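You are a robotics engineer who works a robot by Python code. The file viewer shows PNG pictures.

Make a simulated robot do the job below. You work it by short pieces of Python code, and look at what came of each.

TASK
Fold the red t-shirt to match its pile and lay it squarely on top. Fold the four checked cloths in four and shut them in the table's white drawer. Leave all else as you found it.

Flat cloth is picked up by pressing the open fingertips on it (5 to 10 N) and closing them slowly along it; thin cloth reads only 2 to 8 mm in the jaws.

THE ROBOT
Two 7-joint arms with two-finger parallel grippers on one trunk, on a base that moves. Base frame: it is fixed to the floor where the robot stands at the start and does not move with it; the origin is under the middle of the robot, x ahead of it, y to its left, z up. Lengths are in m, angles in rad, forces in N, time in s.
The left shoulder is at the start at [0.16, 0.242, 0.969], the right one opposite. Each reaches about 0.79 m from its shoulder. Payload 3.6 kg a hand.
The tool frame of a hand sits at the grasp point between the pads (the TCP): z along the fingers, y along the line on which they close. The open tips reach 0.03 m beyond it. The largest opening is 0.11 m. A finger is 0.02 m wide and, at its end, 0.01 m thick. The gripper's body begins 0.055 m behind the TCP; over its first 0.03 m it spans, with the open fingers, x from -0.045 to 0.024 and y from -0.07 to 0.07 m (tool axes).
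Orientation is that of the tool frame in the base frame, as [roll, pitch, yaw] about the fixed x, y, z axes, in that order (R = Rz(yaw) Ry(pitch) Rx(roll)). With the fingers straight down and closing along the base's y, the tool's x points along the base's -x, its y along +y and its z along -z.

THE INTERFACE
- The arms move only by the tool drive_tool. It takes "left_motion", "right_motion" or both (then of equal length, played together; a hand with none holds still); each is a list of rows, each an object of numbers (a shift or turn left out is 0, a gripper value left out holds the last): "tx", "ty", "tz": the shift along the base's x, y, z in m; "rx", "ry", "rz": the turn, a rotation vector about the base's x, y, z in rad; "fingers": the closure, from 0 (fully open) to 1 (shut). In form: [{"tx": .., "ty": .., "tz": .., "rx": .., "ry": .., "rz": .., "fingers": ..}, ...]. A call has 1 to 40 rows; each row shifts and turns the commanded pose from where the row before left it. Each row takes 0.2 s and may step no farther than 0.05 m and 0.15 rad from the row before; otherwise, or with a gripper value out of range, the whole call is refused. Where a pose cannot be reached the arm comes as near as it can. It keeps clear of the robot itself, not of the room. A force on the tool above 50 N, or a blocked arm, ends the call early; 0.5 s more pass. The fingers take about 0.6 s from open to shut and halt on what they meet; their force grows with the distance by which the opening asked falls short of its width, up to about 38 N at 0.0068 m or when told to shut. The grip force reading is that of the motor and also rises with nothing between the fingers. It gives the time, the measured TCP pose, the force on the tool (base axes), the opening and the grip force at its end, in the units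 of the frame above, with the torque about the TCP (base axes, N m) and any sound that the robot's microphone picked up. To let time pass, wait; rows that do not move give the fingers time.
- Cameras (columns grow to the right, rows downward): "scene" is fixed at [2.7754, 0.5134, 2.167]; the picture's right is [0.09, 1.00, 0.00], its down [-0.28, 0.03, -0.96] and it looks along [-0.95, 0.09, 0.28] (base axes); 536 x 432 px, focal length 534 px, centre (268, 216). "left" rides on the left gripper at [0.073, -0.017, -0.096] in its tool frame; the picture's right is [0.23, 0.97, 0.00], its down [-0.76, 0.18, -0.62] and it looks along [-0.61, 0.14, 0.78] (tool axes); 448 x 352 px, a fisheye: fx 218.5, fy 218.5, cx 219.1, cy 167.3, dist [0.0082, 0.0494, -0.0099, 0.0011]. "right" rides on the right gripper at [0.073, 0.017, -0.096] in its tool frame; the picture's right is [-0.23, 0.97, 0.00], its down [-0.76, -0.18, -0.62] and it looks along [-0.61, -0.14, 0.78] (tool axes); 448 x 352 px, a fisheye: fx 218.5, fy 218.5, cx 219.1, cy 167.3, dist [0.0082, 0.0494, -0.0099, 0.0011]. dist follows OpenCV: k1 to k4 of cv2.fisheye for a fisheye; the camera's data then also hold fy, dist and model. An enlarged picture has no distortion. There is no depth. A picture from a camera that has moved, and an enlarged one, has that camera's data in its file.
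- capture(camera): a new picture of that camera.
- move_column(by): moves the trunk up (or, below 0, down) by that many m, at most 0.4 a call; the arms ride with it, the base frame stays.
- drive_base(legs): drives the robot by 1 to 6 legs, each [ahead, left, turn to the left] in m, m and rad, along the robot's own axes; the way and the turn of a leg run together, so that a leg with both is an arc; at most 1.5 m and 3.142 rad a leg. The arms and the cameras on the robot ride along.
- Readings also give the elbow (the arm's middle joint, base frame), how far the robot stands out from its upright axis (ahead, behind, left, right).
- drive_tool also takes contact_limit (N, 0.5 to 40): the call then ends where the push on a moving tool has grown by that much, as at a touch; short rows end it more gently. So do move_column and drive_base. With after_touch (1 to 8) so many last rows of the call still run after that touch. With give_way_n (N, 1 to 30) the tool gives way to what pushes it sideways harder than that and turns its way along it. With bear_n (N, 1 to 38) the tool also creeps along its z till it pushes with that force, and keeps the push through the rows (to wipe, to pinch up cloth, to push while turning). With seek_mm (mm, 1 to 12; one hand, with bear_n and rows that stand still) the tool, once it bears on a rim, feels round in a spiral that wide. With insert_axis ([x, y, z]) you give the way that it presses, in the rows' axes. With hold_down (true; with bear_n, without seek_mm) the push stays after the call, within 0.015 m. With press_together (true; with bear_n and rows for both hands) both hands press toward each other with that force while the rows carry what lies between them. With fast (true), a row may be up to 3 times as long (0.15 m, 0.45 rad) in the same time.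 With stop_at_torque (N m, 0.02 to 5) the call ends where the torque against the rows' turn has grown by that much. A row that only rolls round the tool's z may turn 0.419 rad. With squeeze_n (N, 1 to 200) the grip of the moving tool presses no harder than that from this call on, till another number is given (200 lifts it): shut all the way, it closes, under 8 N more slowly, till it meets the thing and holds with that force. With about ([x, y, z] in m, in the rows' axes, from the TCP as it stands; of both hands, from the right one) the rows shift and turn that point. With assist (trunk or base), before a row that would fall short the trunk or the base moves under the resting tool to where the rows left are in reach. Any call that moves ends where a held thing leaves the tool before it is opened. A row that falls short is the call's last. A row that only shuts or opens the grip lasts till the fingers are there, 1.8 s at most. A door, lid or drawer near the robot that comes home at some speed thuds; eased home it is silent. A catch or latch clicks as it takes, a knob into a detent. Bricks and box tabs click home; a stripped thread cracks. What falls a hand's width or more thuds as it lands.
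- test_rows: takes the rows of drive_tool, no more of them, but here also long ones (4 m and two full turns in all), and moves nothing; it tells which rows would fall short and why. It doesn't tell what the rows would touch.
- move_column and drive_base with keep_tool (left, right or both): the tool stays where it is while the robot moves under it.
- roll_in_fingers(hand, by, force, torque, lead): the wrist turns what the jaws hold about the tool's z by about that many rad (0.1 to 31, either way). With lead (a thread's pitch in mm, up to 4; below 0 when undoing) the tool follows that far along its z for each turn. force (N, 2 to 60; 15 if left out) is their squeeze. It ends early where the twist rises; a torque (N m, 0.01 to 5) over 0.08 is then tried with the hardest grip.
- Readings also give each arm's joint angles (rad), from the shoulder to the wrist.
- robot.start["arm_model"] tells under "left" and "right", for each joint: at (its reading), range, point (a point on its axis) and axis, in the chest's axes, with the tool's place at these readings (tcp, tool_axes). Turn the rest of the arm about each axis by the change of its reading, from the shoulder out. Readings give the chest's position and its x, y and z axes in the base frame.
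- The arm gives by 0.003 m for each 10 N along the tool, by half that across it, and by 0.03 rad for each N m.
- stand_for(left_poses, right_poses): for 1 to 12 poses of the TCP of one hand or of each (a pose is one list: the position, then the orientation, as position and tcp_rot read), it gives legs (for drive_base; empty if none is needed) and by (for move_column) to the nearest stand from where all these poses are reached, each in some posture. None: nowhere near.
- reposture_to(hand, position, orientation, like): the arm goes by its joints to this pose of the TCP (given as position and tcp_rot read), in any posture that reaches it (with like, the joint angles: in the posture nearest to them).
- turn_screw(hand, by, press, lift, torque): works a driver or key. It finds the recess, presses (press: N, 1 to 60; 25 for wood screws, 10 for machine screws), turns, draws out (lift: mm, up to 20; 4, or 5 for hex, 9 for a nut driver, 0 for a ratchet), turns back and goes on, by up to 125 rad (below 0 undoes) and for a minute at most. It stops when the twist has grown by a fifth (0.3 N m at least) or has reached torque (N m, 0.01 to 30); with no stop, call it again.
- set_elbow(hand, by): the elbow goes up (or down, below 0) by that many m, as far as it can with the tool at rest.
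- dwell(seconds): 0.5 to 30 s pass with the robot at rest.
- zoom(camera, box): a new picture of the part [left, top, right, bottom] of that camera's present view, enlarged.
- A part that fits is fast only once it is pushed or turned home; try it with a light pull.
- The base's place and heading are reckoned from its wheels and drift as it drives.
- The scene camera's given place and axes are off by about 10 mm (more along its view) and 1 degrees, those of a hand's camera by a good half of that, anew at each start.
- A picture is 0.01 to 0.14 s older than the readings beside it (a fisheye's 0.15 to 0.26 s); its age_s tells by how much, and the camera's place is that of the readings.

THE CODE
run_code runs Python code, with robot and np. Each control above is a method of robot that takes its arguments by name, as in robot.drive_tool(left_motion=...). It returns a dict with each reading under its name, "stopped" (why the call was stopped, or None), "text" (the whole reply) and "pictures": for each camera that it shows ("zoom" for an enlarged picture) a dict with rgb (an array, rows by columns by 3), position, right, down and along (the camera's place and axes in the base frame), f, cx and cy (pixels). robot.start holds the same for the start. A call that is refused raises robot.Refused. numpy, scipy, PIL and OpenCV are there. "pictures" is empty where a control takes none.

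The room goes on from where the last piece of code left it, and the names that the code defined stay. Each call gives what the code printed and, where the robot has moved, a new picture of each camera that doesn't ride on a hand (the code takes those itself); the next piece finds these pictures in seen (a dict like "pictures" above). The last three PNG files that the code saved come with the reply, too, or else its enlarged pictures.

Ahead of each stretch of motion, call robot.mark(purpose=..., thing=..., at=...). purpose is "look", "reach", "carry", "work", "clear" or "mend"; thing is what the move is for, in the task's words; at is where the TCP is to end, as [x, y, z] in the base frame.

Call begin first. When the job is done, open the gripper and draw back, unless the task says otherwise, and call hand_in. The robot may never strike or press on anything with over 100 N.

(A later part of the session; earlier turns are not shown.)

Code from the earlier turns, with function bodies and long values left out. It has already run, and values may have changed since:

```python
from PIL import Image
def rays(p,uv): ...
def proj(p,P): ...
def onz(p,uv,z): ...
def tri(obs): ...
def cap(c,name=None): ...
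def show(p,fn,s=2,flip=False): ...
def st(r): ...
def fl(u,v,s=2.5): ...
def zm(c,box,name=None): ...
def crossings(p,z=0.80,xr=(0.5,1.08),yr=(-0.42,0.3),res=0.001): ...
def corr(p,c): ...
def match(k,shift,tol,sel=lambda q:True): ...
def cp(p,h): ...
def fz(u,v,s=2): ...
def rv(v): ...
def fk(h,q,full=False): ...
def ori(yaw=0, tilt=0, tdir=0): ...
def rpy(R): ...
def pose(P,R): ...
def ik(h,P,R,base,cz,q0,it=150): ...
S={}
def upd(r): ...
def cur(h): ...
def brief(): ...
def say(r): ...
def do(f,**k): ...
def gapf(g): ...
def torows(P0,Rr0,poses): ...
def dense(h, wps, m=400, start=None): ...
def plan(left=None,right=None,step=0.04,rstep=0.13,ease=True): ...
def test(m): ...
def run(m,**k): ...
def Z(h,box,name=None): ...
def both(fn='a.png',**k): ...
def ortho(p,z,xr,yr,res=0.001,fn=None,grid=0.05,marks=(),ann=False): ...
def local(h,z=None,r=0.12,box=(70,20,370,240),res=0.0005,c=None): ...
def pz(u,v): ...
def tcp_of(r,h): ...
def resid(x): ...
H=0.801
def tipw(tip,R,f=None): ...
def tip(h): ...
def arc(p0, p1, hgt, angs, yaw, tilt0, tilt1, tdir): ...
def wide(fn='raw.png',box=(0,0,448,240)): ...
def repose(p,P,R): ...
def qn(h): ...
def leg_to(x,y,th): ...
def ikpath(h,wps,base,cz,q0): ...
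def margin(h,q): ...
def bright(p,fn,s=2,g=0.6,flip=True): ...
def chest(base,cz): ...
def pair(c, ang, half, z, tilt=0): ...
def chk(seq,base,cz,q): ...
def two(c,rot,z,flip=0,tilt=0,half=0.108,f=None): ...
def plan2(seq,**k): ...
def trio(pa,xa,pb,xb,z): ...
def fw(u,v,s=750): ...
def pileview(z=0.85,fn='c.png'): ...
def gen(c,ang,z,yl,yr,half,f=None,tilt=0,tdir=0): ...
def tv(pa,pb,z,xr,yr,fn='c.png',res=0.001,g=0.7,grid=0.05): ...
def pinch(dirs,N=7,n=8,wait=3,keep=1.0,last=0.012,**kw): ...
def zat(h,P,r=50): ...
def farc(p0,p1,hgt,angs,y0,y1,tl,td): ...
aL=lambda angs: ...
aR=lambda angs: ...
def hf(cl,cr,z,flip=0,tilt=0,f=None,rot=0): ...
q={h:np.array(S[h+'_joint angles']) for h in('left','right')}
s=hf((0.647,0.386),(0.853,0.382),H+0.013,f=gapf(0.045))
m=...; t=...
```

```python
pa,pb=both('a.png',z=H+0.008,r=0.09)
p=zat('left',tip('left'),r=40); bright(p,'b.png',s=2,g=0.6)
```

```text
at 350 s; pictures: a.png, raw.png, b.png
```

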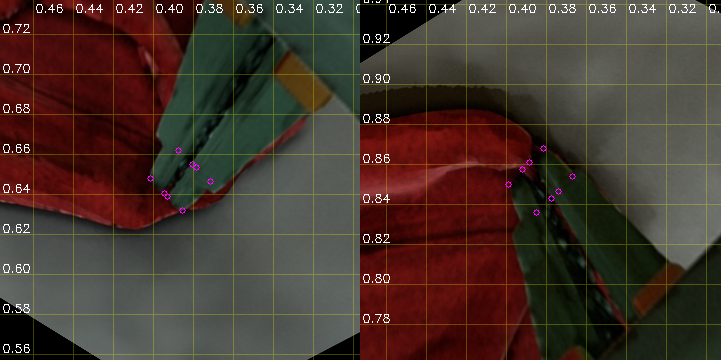

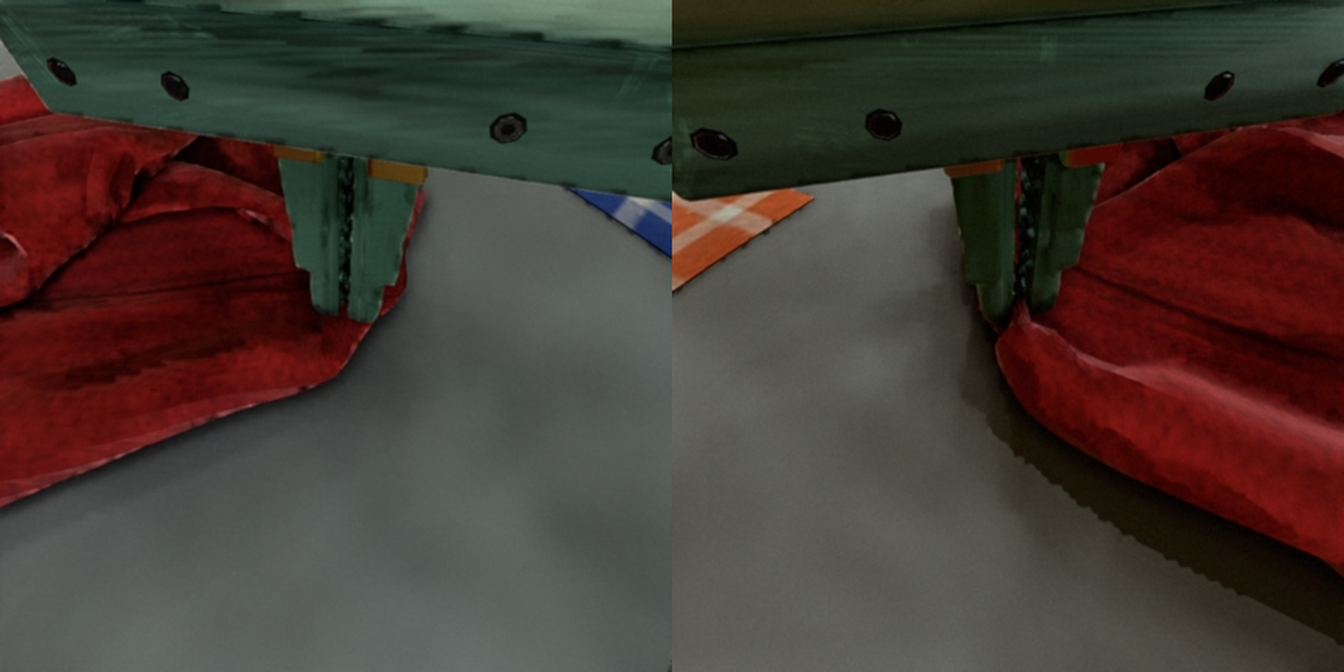

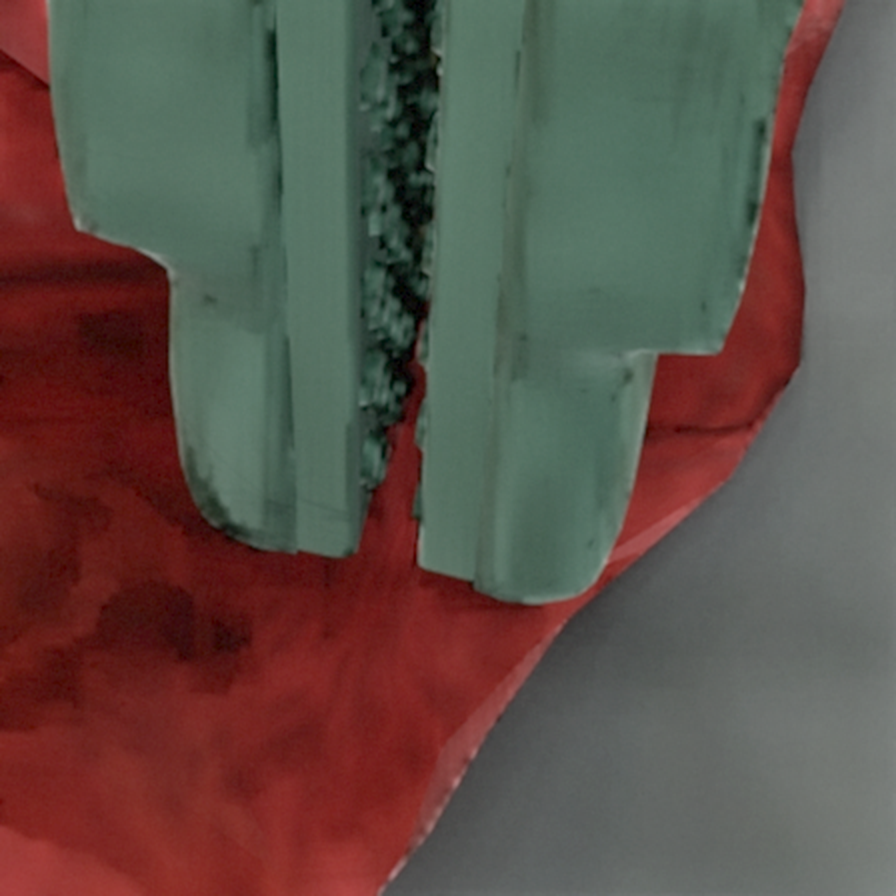

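```python
robot.mark(purpose='work',thing='red t-shirt: fold it in half',at=[0.855,0.95,0.86])
seq=[hf((0.645,0.386),(0.853,0.382),H+0.025),hf((0.638,0.388),(0.856,0.386),H+0.06,0.05)]
m=plan2(seq,step=0.025); t=test(m)
if 'every row' in t['text']:
    run(m); brief()
    pa,pb=both('a.png',z=H+0.008,r=0.12)
```

```text
4 rows: every row is in reach
left joints allow a turn about the tool's z of: [4.712, -2.618] | right joints allow a turn about the tool's z of: [3.142, -3.142]
left [0.6379 0.3887 0.8888] z [ 0.  0. -1.] yaw -40.5 F [0.4, 0.4, 0.1] gap 0.0022 grip 38.1 q [ 1.84 -0.07 -1.66  1.73  2.14 -1.77  1.11] el [0.52 0.65 1.11]
right [0.8566 0.3854 0.8886] z [ 0.  0. -1.] yaw -139.6 F [0.2, -0.2, -0.6] gap 0.005 grip 7.1 q [ 1.91  0.67 -1.79  1.59 -2.01  1.69  0.21] el [0.79 0.11 1.12]
t 350.9 base [0.2644, 0.2836, 0.524] chest [0.3374, 0.3231, 1.1043] stopped None
at 351 s; pictures: scene, a.png, raw.png
```

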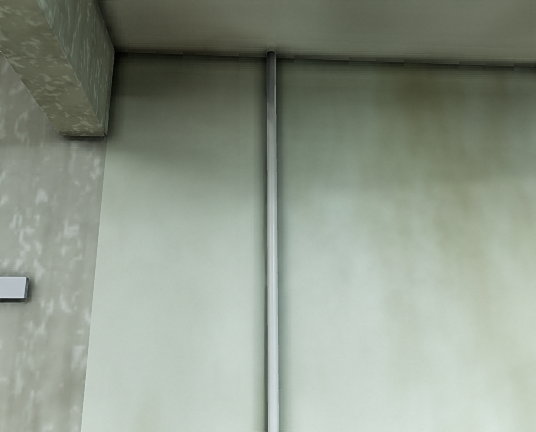

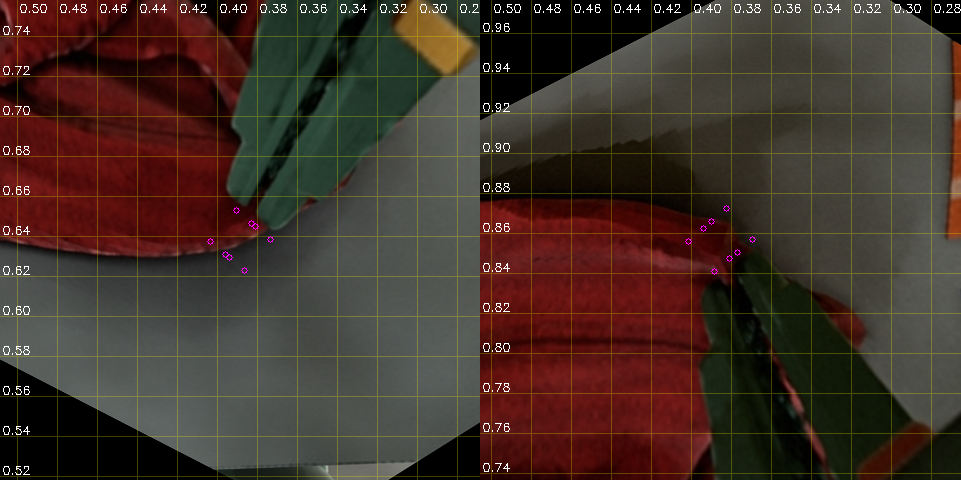

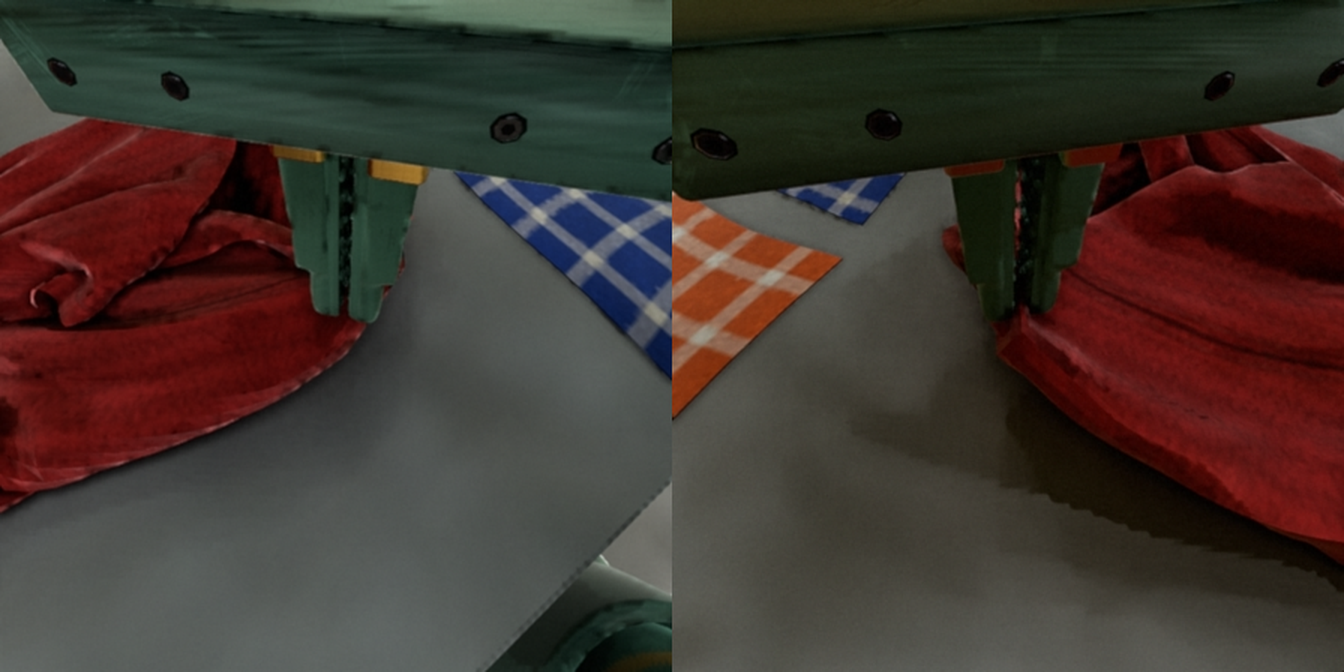

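```python
seq=[hf((0.63,0.405),(0.862,0.403),H+0.11,0.25),hf((0.622,0.45),(0.865,0.452),H+0.14,0.5,5)]
m=plan2(seq,step=0.03); t=test(m)
if 'every row' in t['text']:
    run(m); brief()
    pa0,pb0=wide('raw1.png')
    bx,by,bt=S['robot x, y, heading']
    do('drive_base',legs=[leg_to(bx,by+0.40,bt)])
    brief()
    pa,pb=wide()
    tv(pa,pb,H+0.005,(0.52,1.0),(0.6,1.15),'c.png',res=0.0008)
```

```text
7 rows: every row is in reach
left joints allow a turn about the tool's z of: [5.411, -2.094] | right joints allow a turn about the tool's z of: [2.443, -3.665]
left [0.621  0.451  0.9697] z [ 0.05 -0.07 -1.  ] yaw -0.3 F [0.4, 0.0, 0.1] gap 0.0022 grip 38.0 q [ 2.09  0.19 -1.65  1.93  2.3  -1.64  1.68] el [0.48 0.72 1.19]
right [0.8666 0.4535 0.9703] z [-0.06 -0.06 -1.  ] yaw -179.9 F [-0.2, -0.2, -0.6] gap 0.0048 grip 6.5 q [ 2.02  0.38 -1.76  1.18 -1.96  2.    0.64] el [0.77 0.19 1.16]
t 353.0 base [0.2645, 0.2836, 0.524] chest [0.3377, 0.3229, 1.1038] stopped None
left [0.6138 0.8603 0.9704] z [ 0.05 -0.07 -1.  ] yaw 0.1 F [0.5, 0.0, 0.1] gap 0.0022 grip 37.9 q [ 2.09  0.19 -1.65  1.93  2.3  -1.64  1.67] el [0.47 1.13 1.19]
right [0.86   0.8645 0.9707] z [-0.06 -0.07 -1.  ] yaw -179.3 F [-0.2, -1.0, -0.8] gap 0.0048 grip 7.3 q [ 2.02  0.38 -1.76  1.18 -1.96  2.    0.64] el [0.77 0.6  1.16]
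t 357.5 base [0.2516, 0.686, 0.535] chest [0.3318, 0.7293, 1.1039] stopped None
at 358 s; pictures: scene, raw1.png, raw.png, c.png
```

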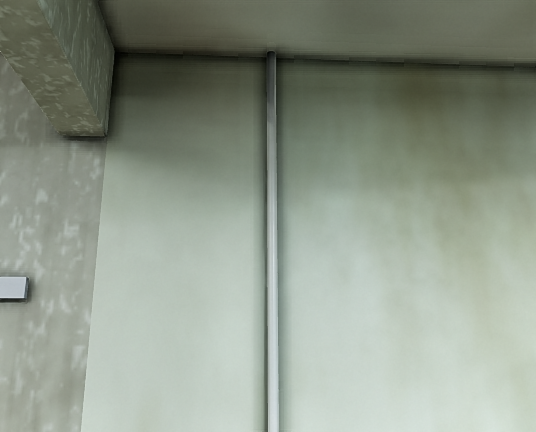

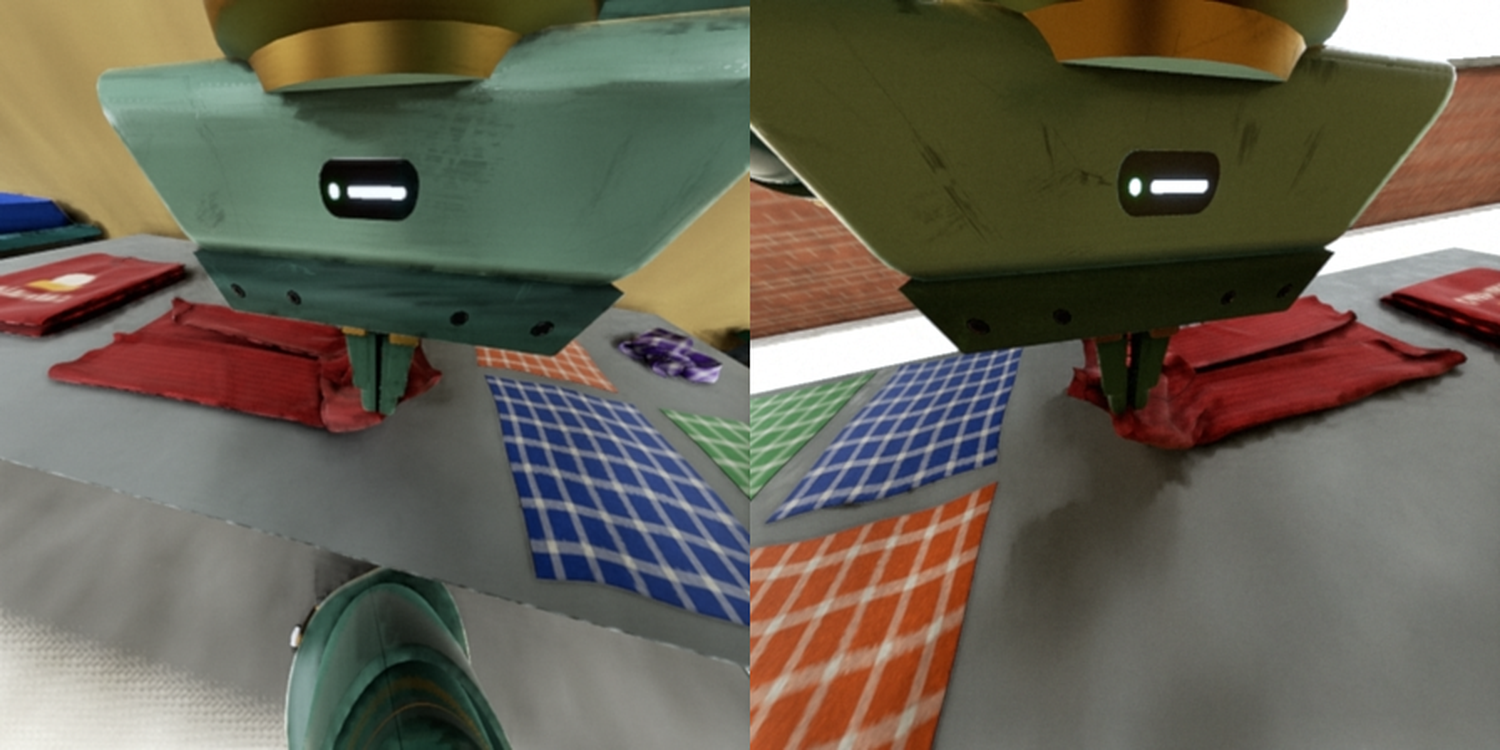

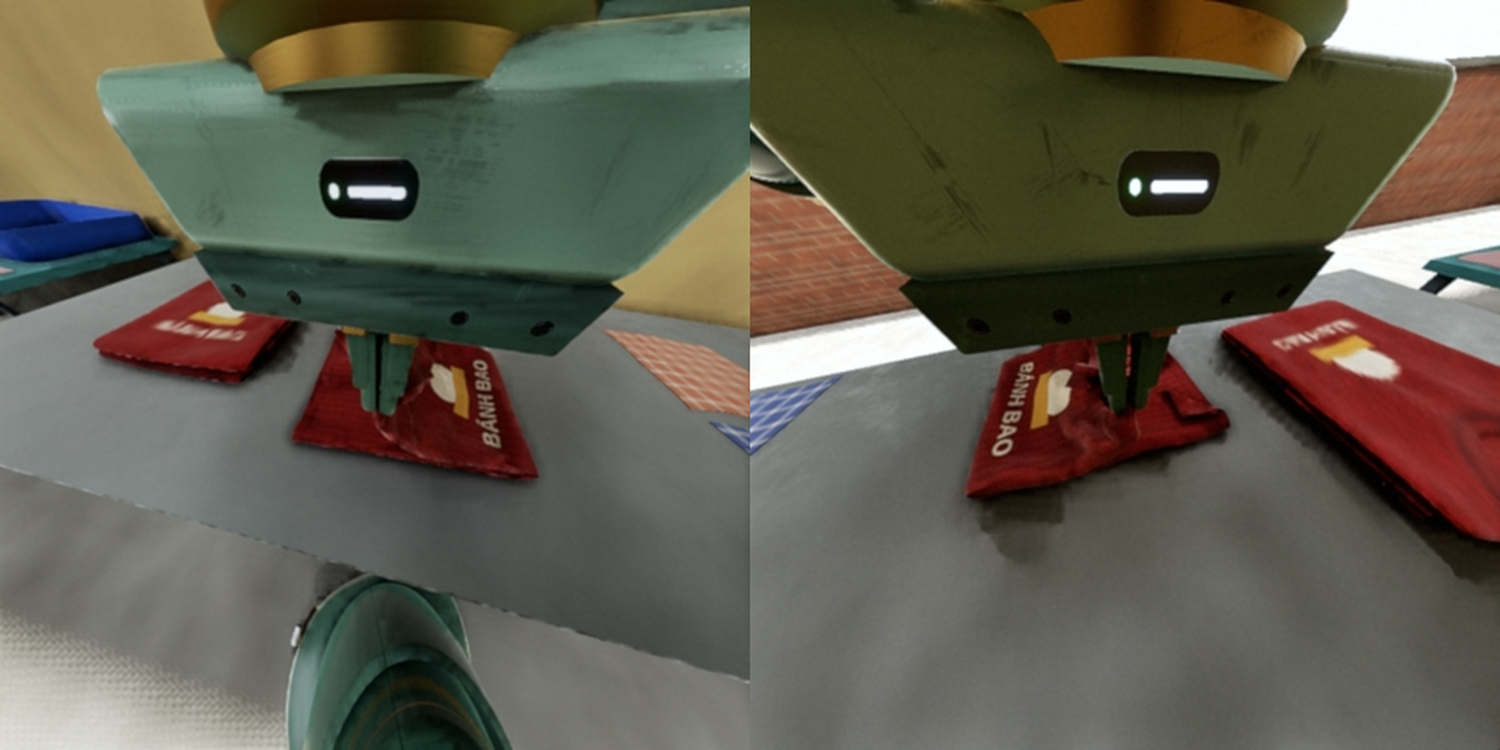

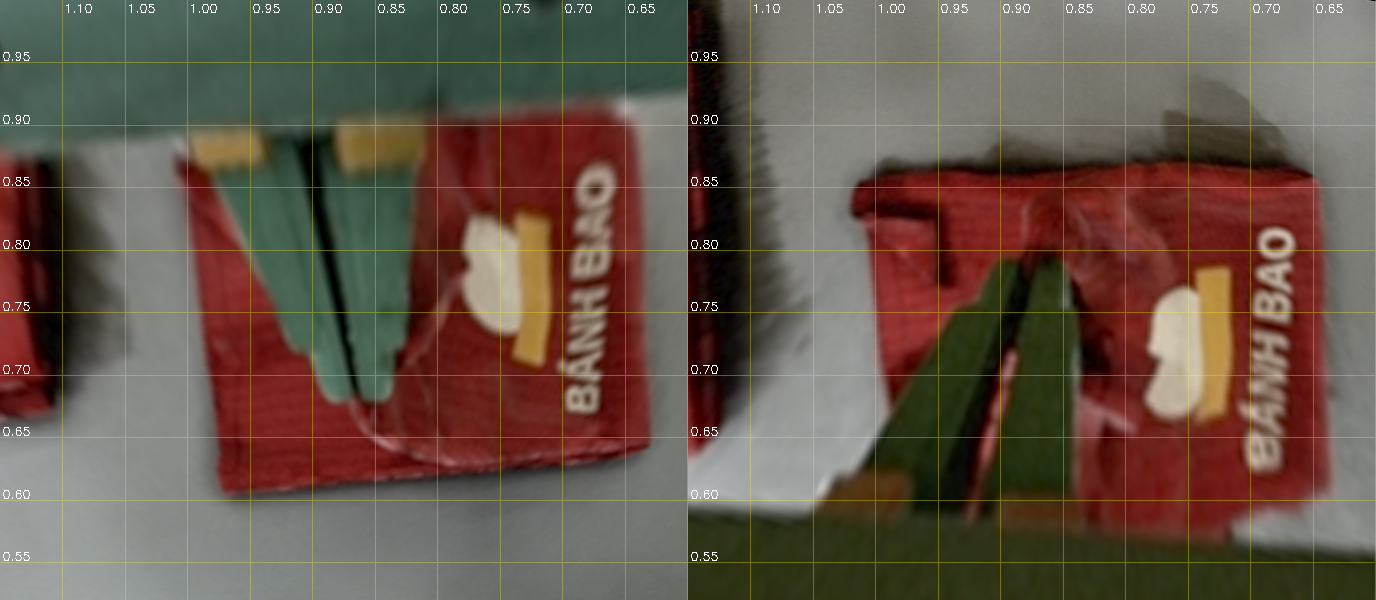

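```python
seq=[hf((0.614,0.905),(0.858,0.925),H+0.105,0.7,12),hf((0.614,0.937),(0.854,0.965),H+0.055,0.9,20),hf((0.615,0.943),(0.852,0.972),H+0.026,1,25)]
m=plan2(seq,step=0.025); t=test(m)
if 'every row' not in t['text']:
    bx,by,bt=S['robot x, y, heading']
    do('drive_base',legs=[leg_to(0.27,0.79,0.54)],keep_tool='both')
    m=plan2(seq,step=0.025); t=test(m)
if 'every row' in t['text']:
    run(m); brief()
    pa,pb=both('a.png',z=H+0.012,r=0.15,box=(0,0,448,240))
```

```text
9 rows: right hand would fall short: row 5, 6, 7, 8, 9 (row 5: the arm is stretched; short by 0.021 m and 0.105 rad; the last pose is in reach with the trunk moved by -0.2 m; with assist the robot looks for a place from which the rows are in reach)
9 rows: every row is in reach
left joints allow a turn about the tool's z of: [6.283, -0.349] | right joints allow a turn about the tool's z of: [2.094, -4.014]
left [0.6053 0.9524 0.8546] z [ 0.3  -0.3  -0.91] yaw 45.1 F [0.6, 0.2, 0.7] gap 0.0021 grip 38.1 q [ 1.84  0.36 -1.87  2.23  1.45 -1.13  2.56] el [0.46 1.27 1.1 ]
right [0.8612 0.9807 0.8538] z [-0.3  -0.3  -0.91] yaw 134.9 F [0.0, -0.8, -0.5] gap 0.0048 grip 6.9 q [ 1.77  0.04 -1.92  0.57 -1.98  2.23  1.03] el [0.75 0.81 1.08]
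t 362.9 base [0.2772, 0.787, 0.541] chest [0.3503, 0.8306, 1.1038] stopped None
at 363 s; pictures: scene, a.png, raw.png
```

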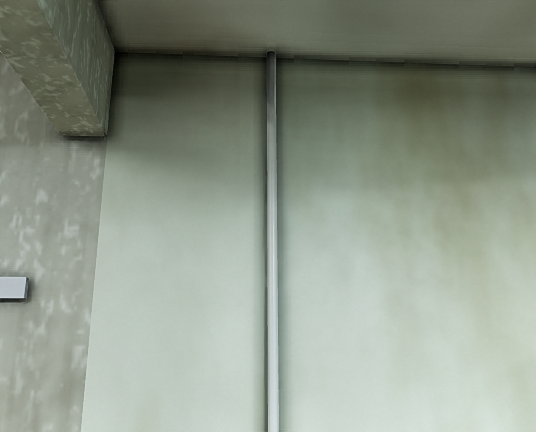

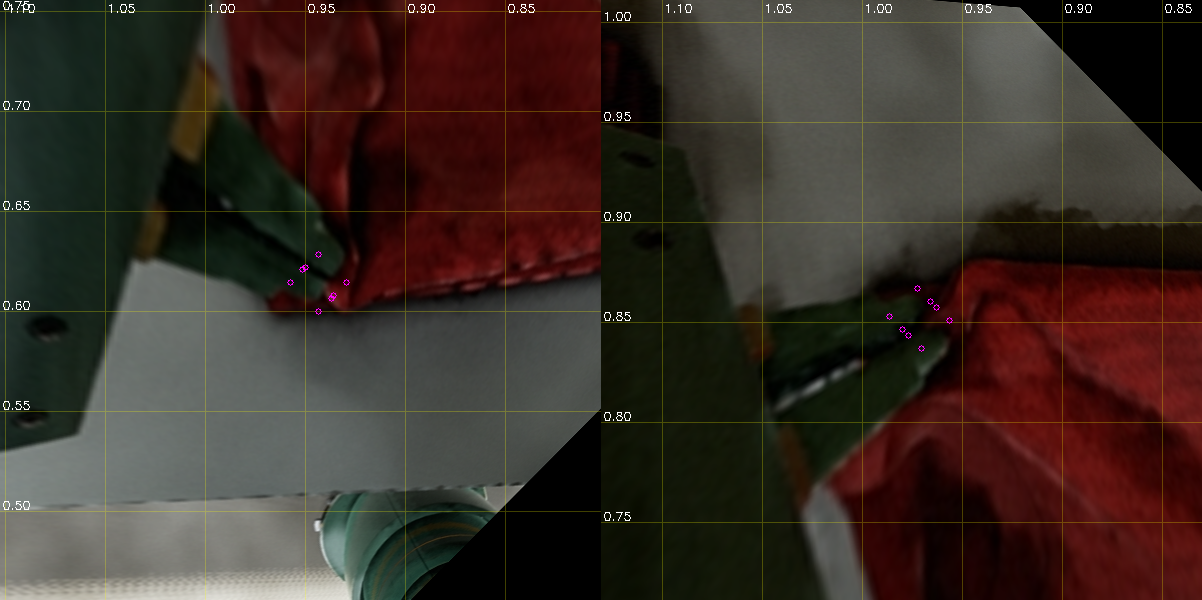

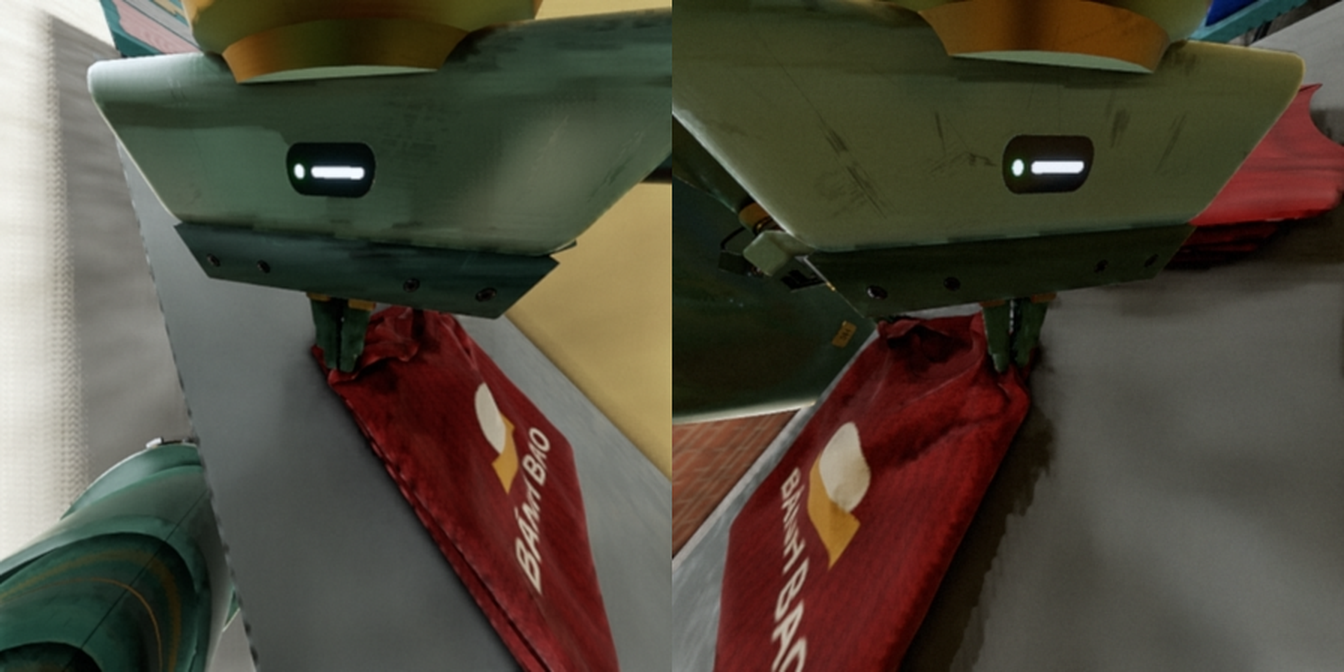

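```python
robot.mark(purpose='clear',thing='red t-shirt, shoulder corners',at=[0.855,0.98,0.92])
Lt=tip('left'); Rt=tip('right'); g=gapf(0.028)
seq=[hf(Lt[:2]+[-0.002,0.002],Rt[:2]+[0.002,0.002],H+0.026,1,25,g),hf(Lt[:2]+[-0.008,0.018],Rt[:2]+[0.008,0.018],H+0.024,1,25,g),hf(Lt[:2]+[-0.015,0.042],Rt[:2]+[0.012,0.04],H+0.03,1,20,g),hf(Lt[:2]+[0.0,0.035],Rt[:2]+[0.0,0.03],H+0.10,1,8,gapf(0.05))]
m=plan2(seq,step=0.025); t=test(m)
if 'every row' in t['text']:
    run(m); brief()
    pa,pb=wide()
    tv(pa,pb,H+0.015,(0.55,0.95),(0.62,1.08),'c.png',res=0.0006)
```

```text
7 rows: right hand would fall short: row 2, 3 (row 2: the arm is stretched; short by 0.004 m and 0.0 rad; another posture of the arm reaches the last pose; with assist the robot looks for a place from which the rows are in reach)
at 363 s; pictures: scene
```

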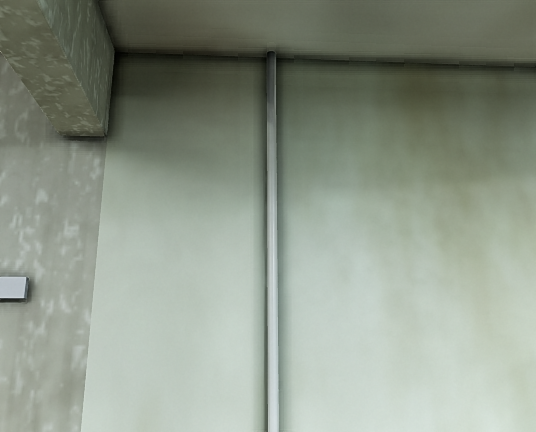

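```python
seq=[hf(Lt[:2]+[-0.002,0.002],Rt[:2]+[0.002,0.002],H+0.026,1,24,g),hf(Lt[:2]+[-0.008,0.018],Rt[:2]+[0.008,0.018],H+0.024,1,20,g),hf(Lt[:2]+[-0.015,0.042],Rt[:2]+[0.012,0.04],H+0.03,1,14,g),hf(Lt[:2]+[0.0,0.035],Rt[:2]+[0.0,0.03],H+0.10,1,5,gapf(0.05))]
m=plan2(seq,step=0.025); t=test(m)
if 'every row' in t['text']:
    run(m); brief()
    pa,pb=wide()
    tv(pa,pb,H+0.015,(0.55,0.95),(0.62,1.08),'c.png',res=0.0006)
```

```text
7 rows: every row is in reach
left joints allow a turn about the tool's z of: [6.109, -1.396] | right joints allow a turn about the tool's z of: [1.571, -4.538]
left [0.6129 0.9799 0.9307] z [ 0.07 -0.06 -1.  ] yaw 45.0 F [0.3, 0.2, 0.0] gap 0.0502 grip 0.1 q [ 2.18  0.23 -1.85  2.05  2.17 -1.38  2.38] el [0.47 1.24 1.2 ]
right [0.854  1.0035 0.9316] z [-0.06 -0.06 -1.  ] yaw 135.0 F [-0.1, 0.0, -0.5] gap 0.0509 grip 0.0 q [ 1.92  0.29 -1.7   1.15 -2.01  1.95  1.54] el [0.78 0.74 1.13]
t 365.7 base [0.2772, 0.787, 0.541] chest [0.3503, 0.8308, 1.1037] stopped None
at 366 s; pictures: scene, raw.png, c.png
```

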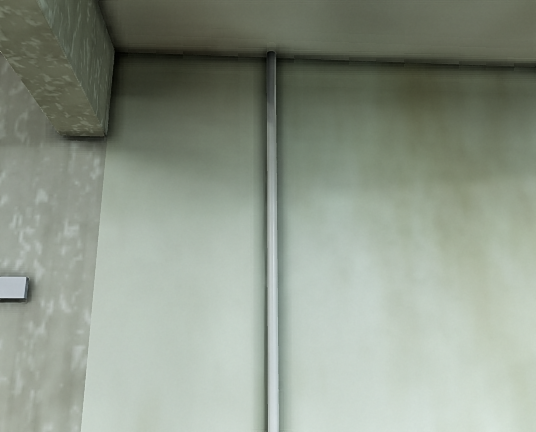

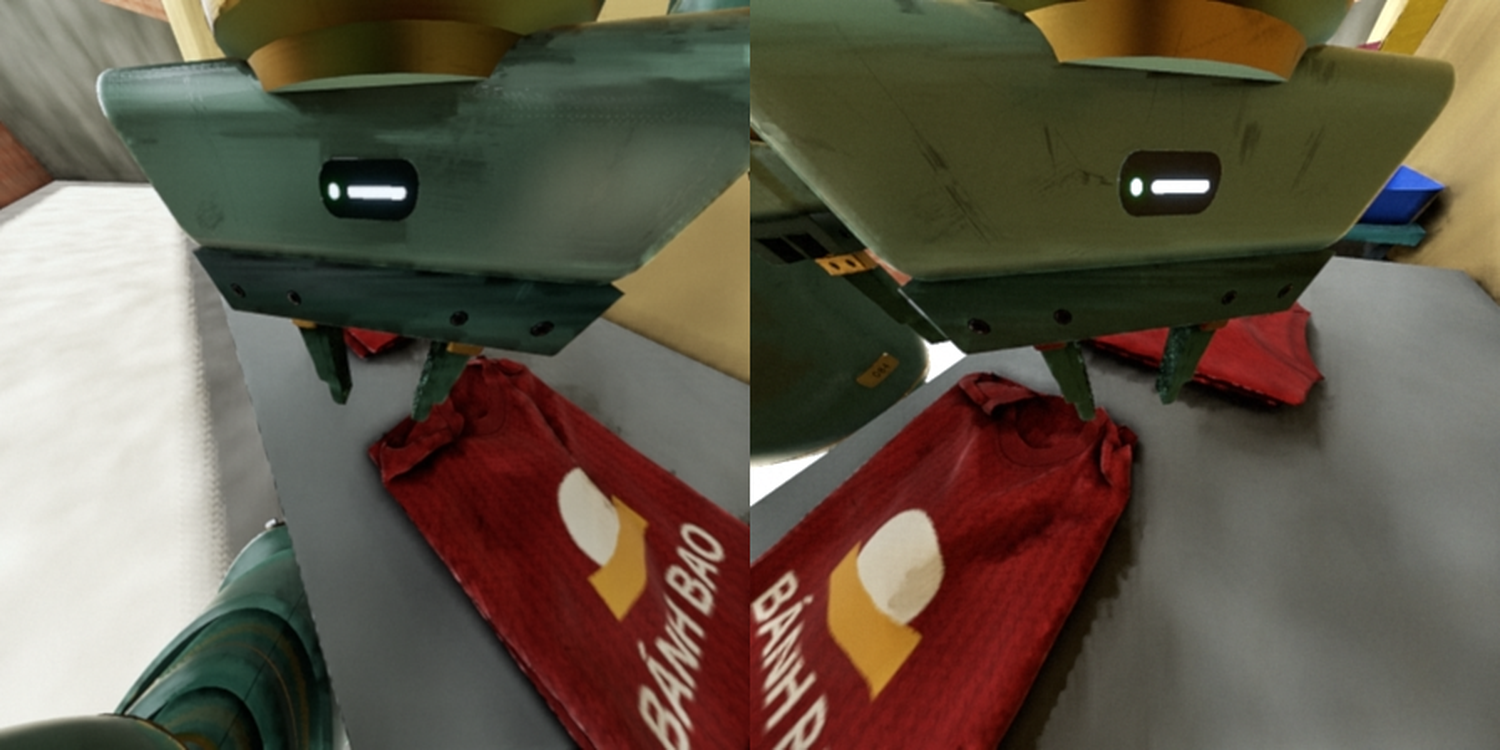

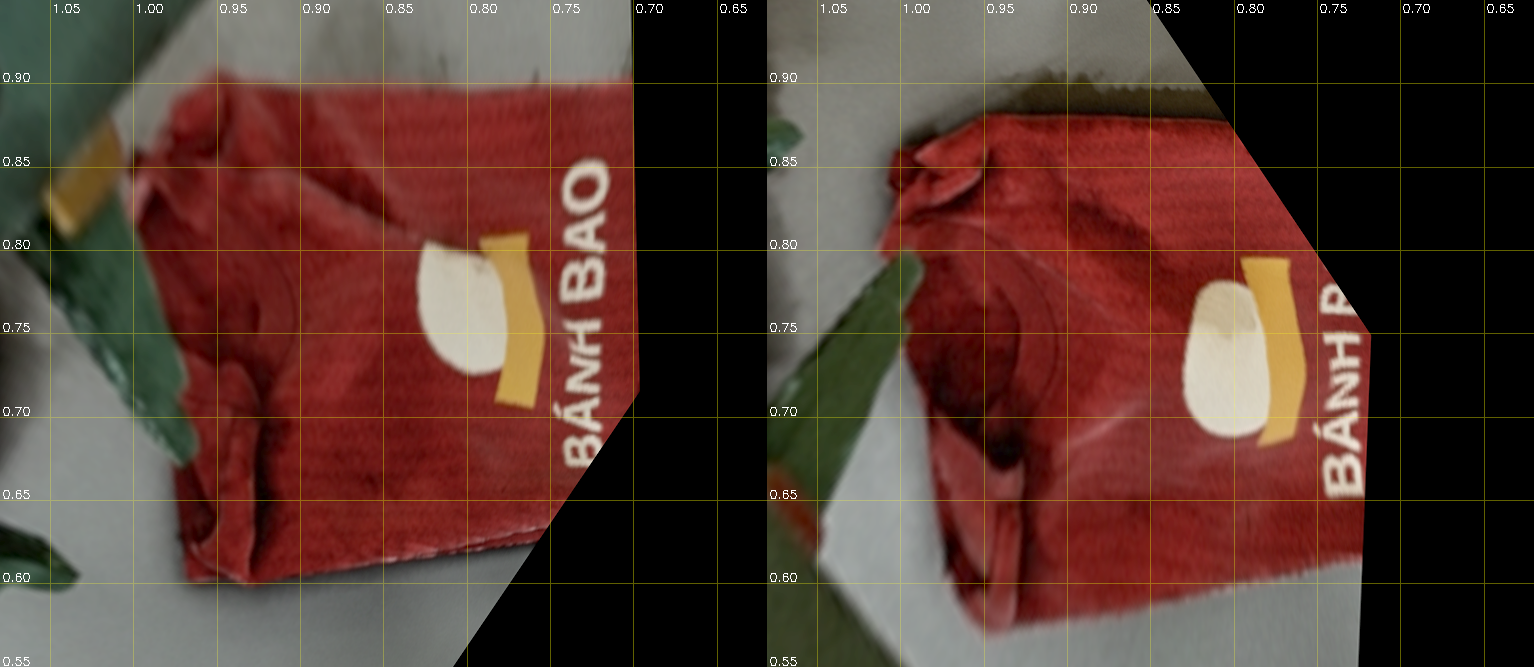

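```python
p=zat('left',[0.655,0.95,H+0.02],r=48); bright(p,'a.png',s=2,g=0.55); pL=p
p=zat('right',[0.845,0.975,H+0.02],r=40); bright(p,'b.png',s=2,g=0.55); pR=p
p=zat('right',[0.69,0.96,H+0.02],r=45); bright(p,'c.png',s=2,g=0.55); pR2=p
```

```text
at 366 s; pictures: a.png, b.png, c.png
```

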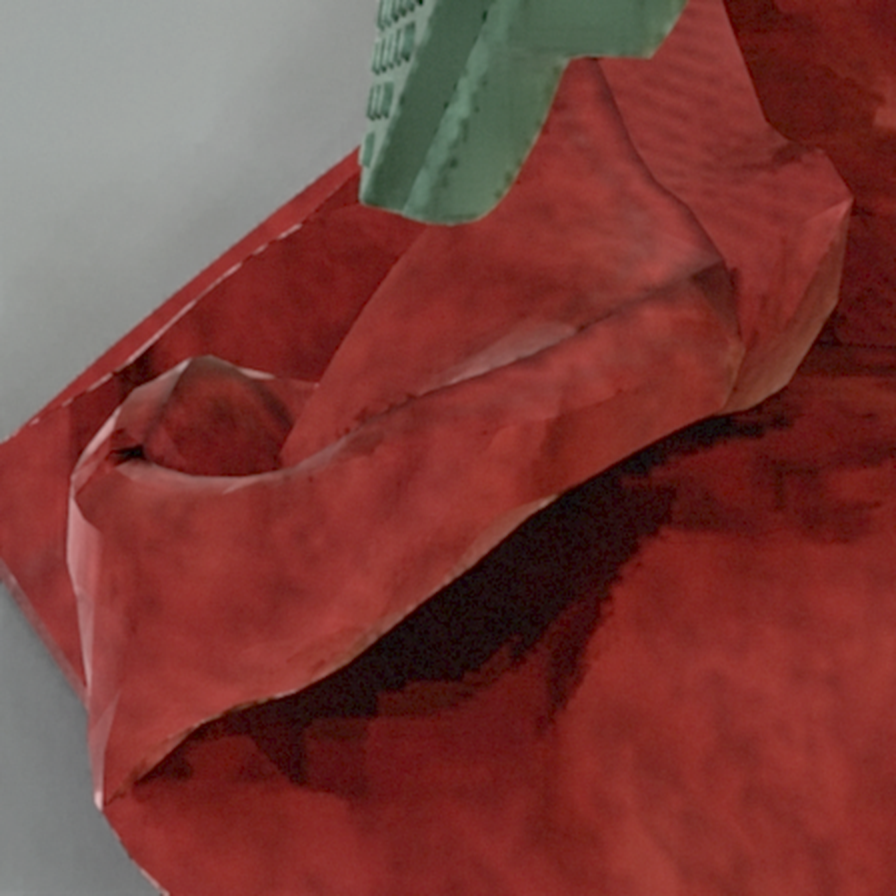

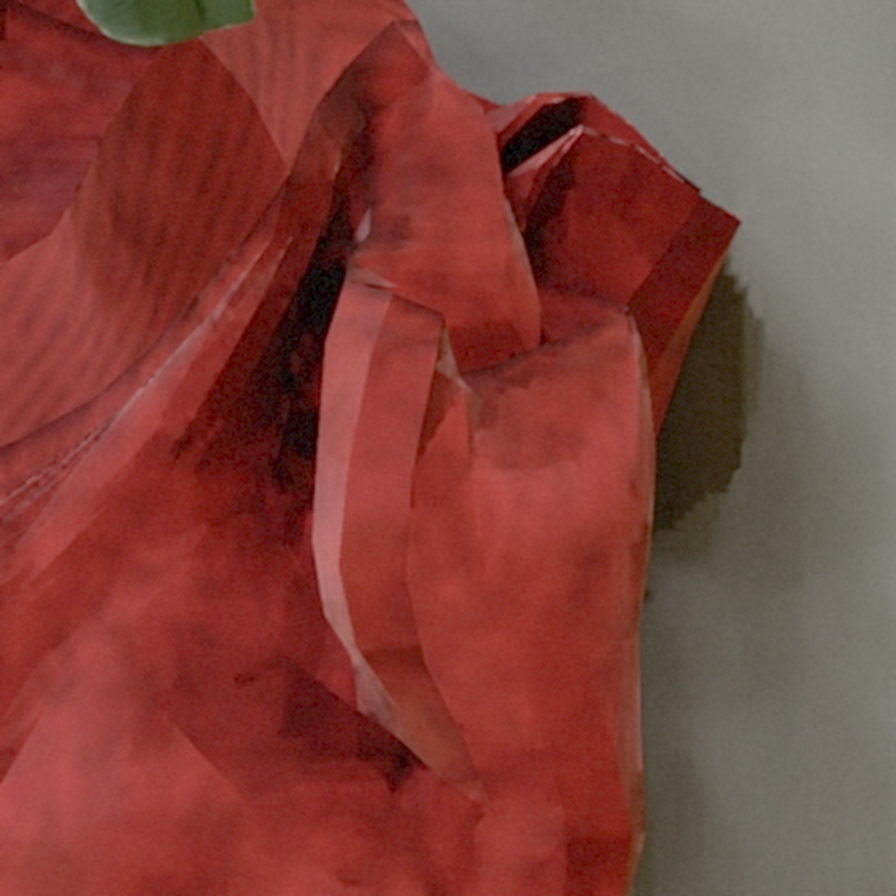

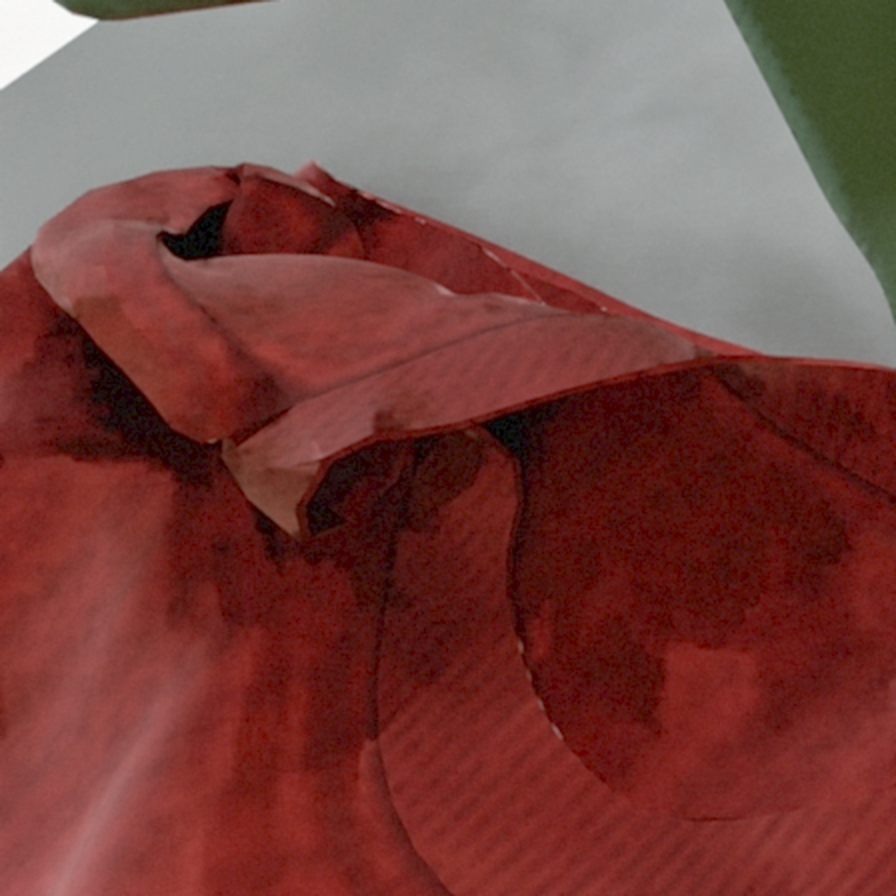

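```python
robot.mark(purpose='work',thing='red t-shirt: smooth the shoulders',at=[0.655,1.01,0.85])
gl=gapf(0.055); gr=gapf(0.012)
RLs=ori(45); RRs=ori(135)
m=plan(left=[tipw([0.655,0.89,H+0.065],RLs,gl),tipw([0.657,0.882,H+0.02],RLs,gl),tipw([0.655,0.95,H+0.018],RLs,gl),tipw([0.65,1.02,H+0.018],RLs,gl),tipw([0.635,1.0,H+0.09],RLs,gl)],
       right=[tipw([0.825,0.935,H+0.075],RRs,gr),tipw([0.822,0.925,H+0.026],RRs,gr),tipw([0.85,0.965,H+0.022],RRs,gr),tipw([0.885,1.01,H+0.022],RRs,gr),tipw([0.865,1.0,H+0.09],RRs,gapf(0.05))],step=0.025)
t=test(m)
if 'every row' in t['text']:
    run(m); brief()
    pa,pb=wide()
    tv(pa,pb,H+0.015,(0.55,0.95),(0.72,1.08),'c.png',res=0.0006)
```

```text
17 rows: every row is in reach
left joints allow a turn about the tool's z of: [6.109, -1.396] | right joints allow a turn about the tool's z of: [1.745, -4.538]
left [0.6348 1.0007 0.9205] z [-0. -0. -1.] yaw 44.9 F [0.0, 0.2, 0.2] gap 0.056 grip 0.1 q [ 2.17  0.19 -1.9   1.91  2.26 -1.45  2.27] el [0.48 1.23 1.2 ]
right [0.865  1.0002 0.9207] z [-0. -0. -1.] yaw 135.1 F [0.2, 0.0, -0.7] gap 0.0506 grip 0.0 q [ 1.89  0.35 -1.67  1.23 -2.06  1.85  1.61] el [0.79 0.72 1.12]
t 369.7 base [0.2772, 0.7871, 0.541] chest [0.3506, 0.831, 1.1031] stopped None
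at 370 s; pictures: scene, raw.png, c.png
```

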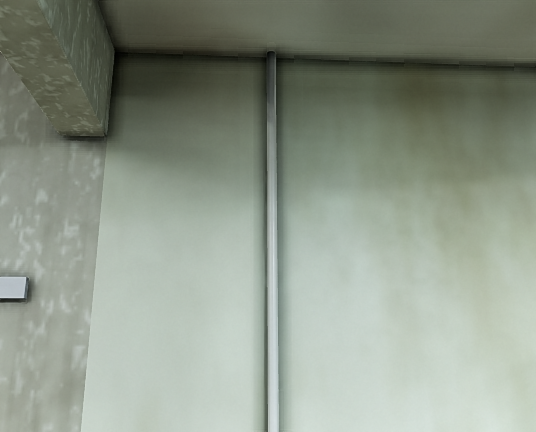

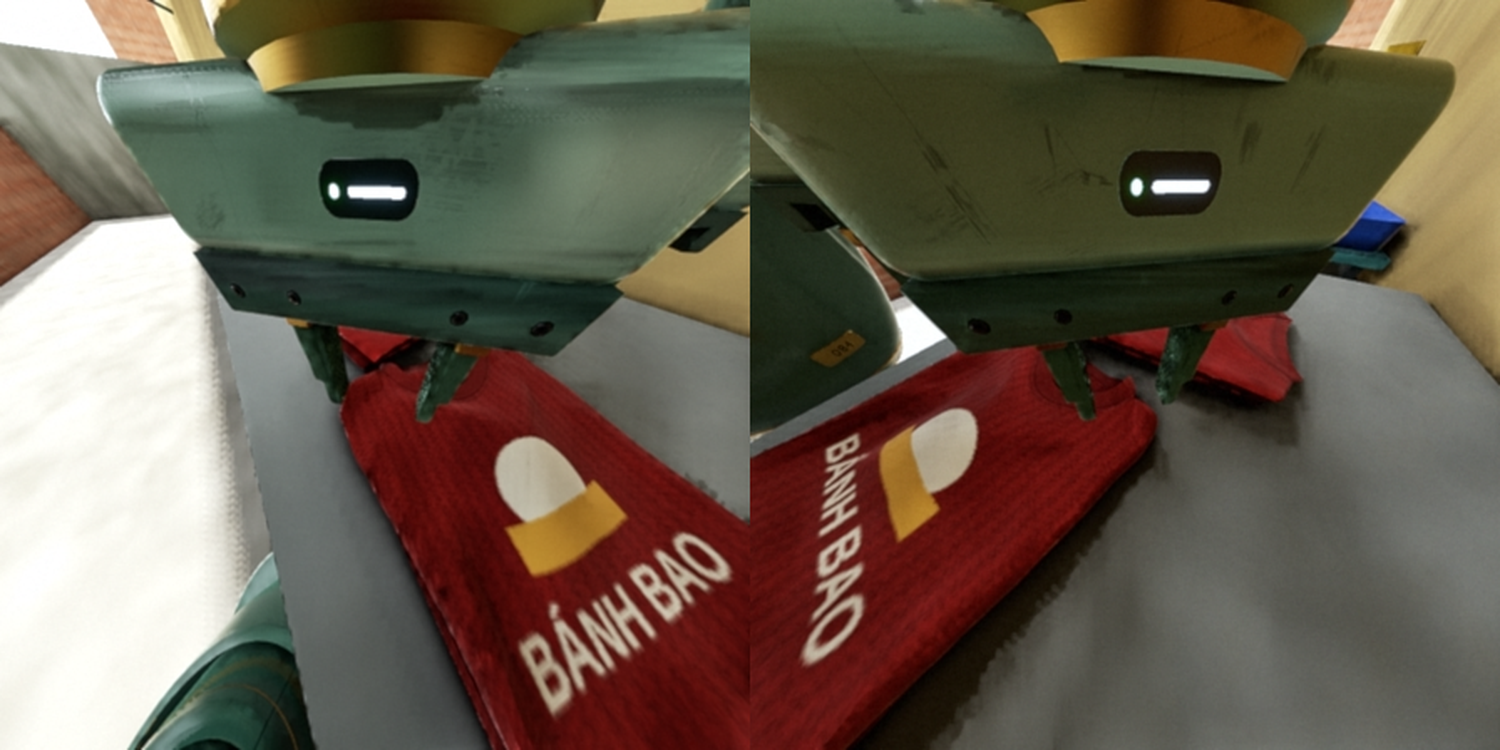

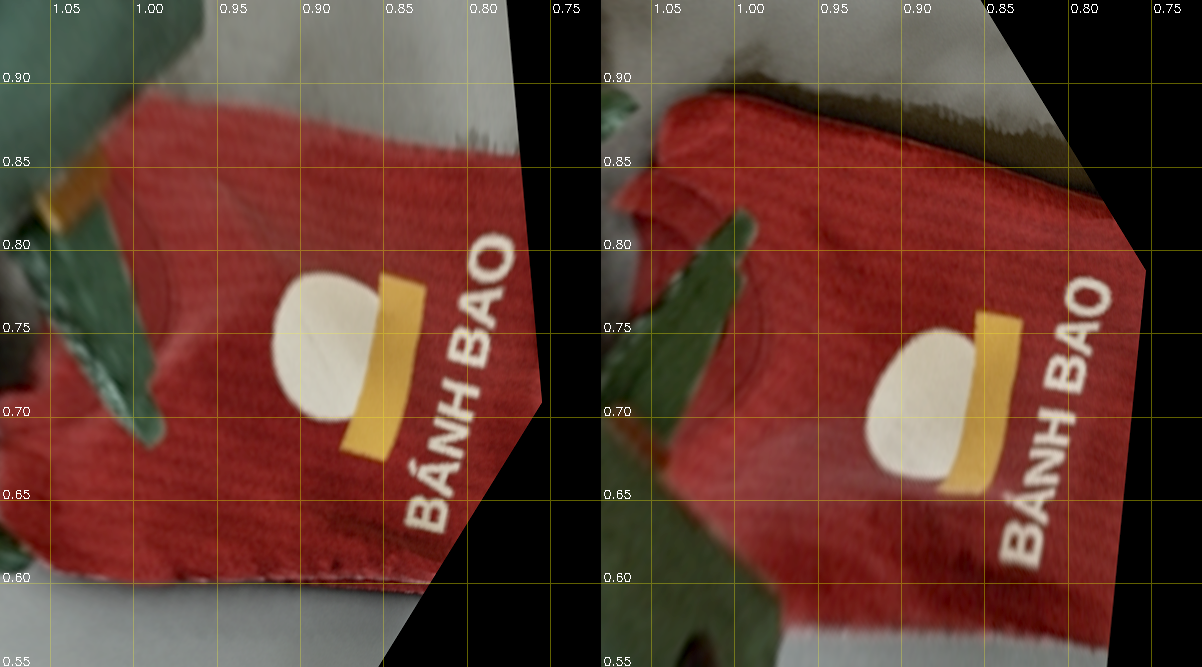

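```python
p=zat('left',[0.61,0.99,H+0.01],r=70); bright(p,'a.png',s=2.2,g=0.55); pL=p
p=zat('right',[0.875,1.0,H+0.01],r=60); bright(p,'b.png',s=2.2,g=0.5); pR=p
a=ortho(pL,H+0.008,(0.56,0.76),(0.86,1.12),0.0003,None,0.02,ann=True); Image.fromarray((255*(a/255.)**0.55).astype(np.uint8)).save('c.png')
```

```text
at 370 s; pictures: a.png, b.png, c.png
```

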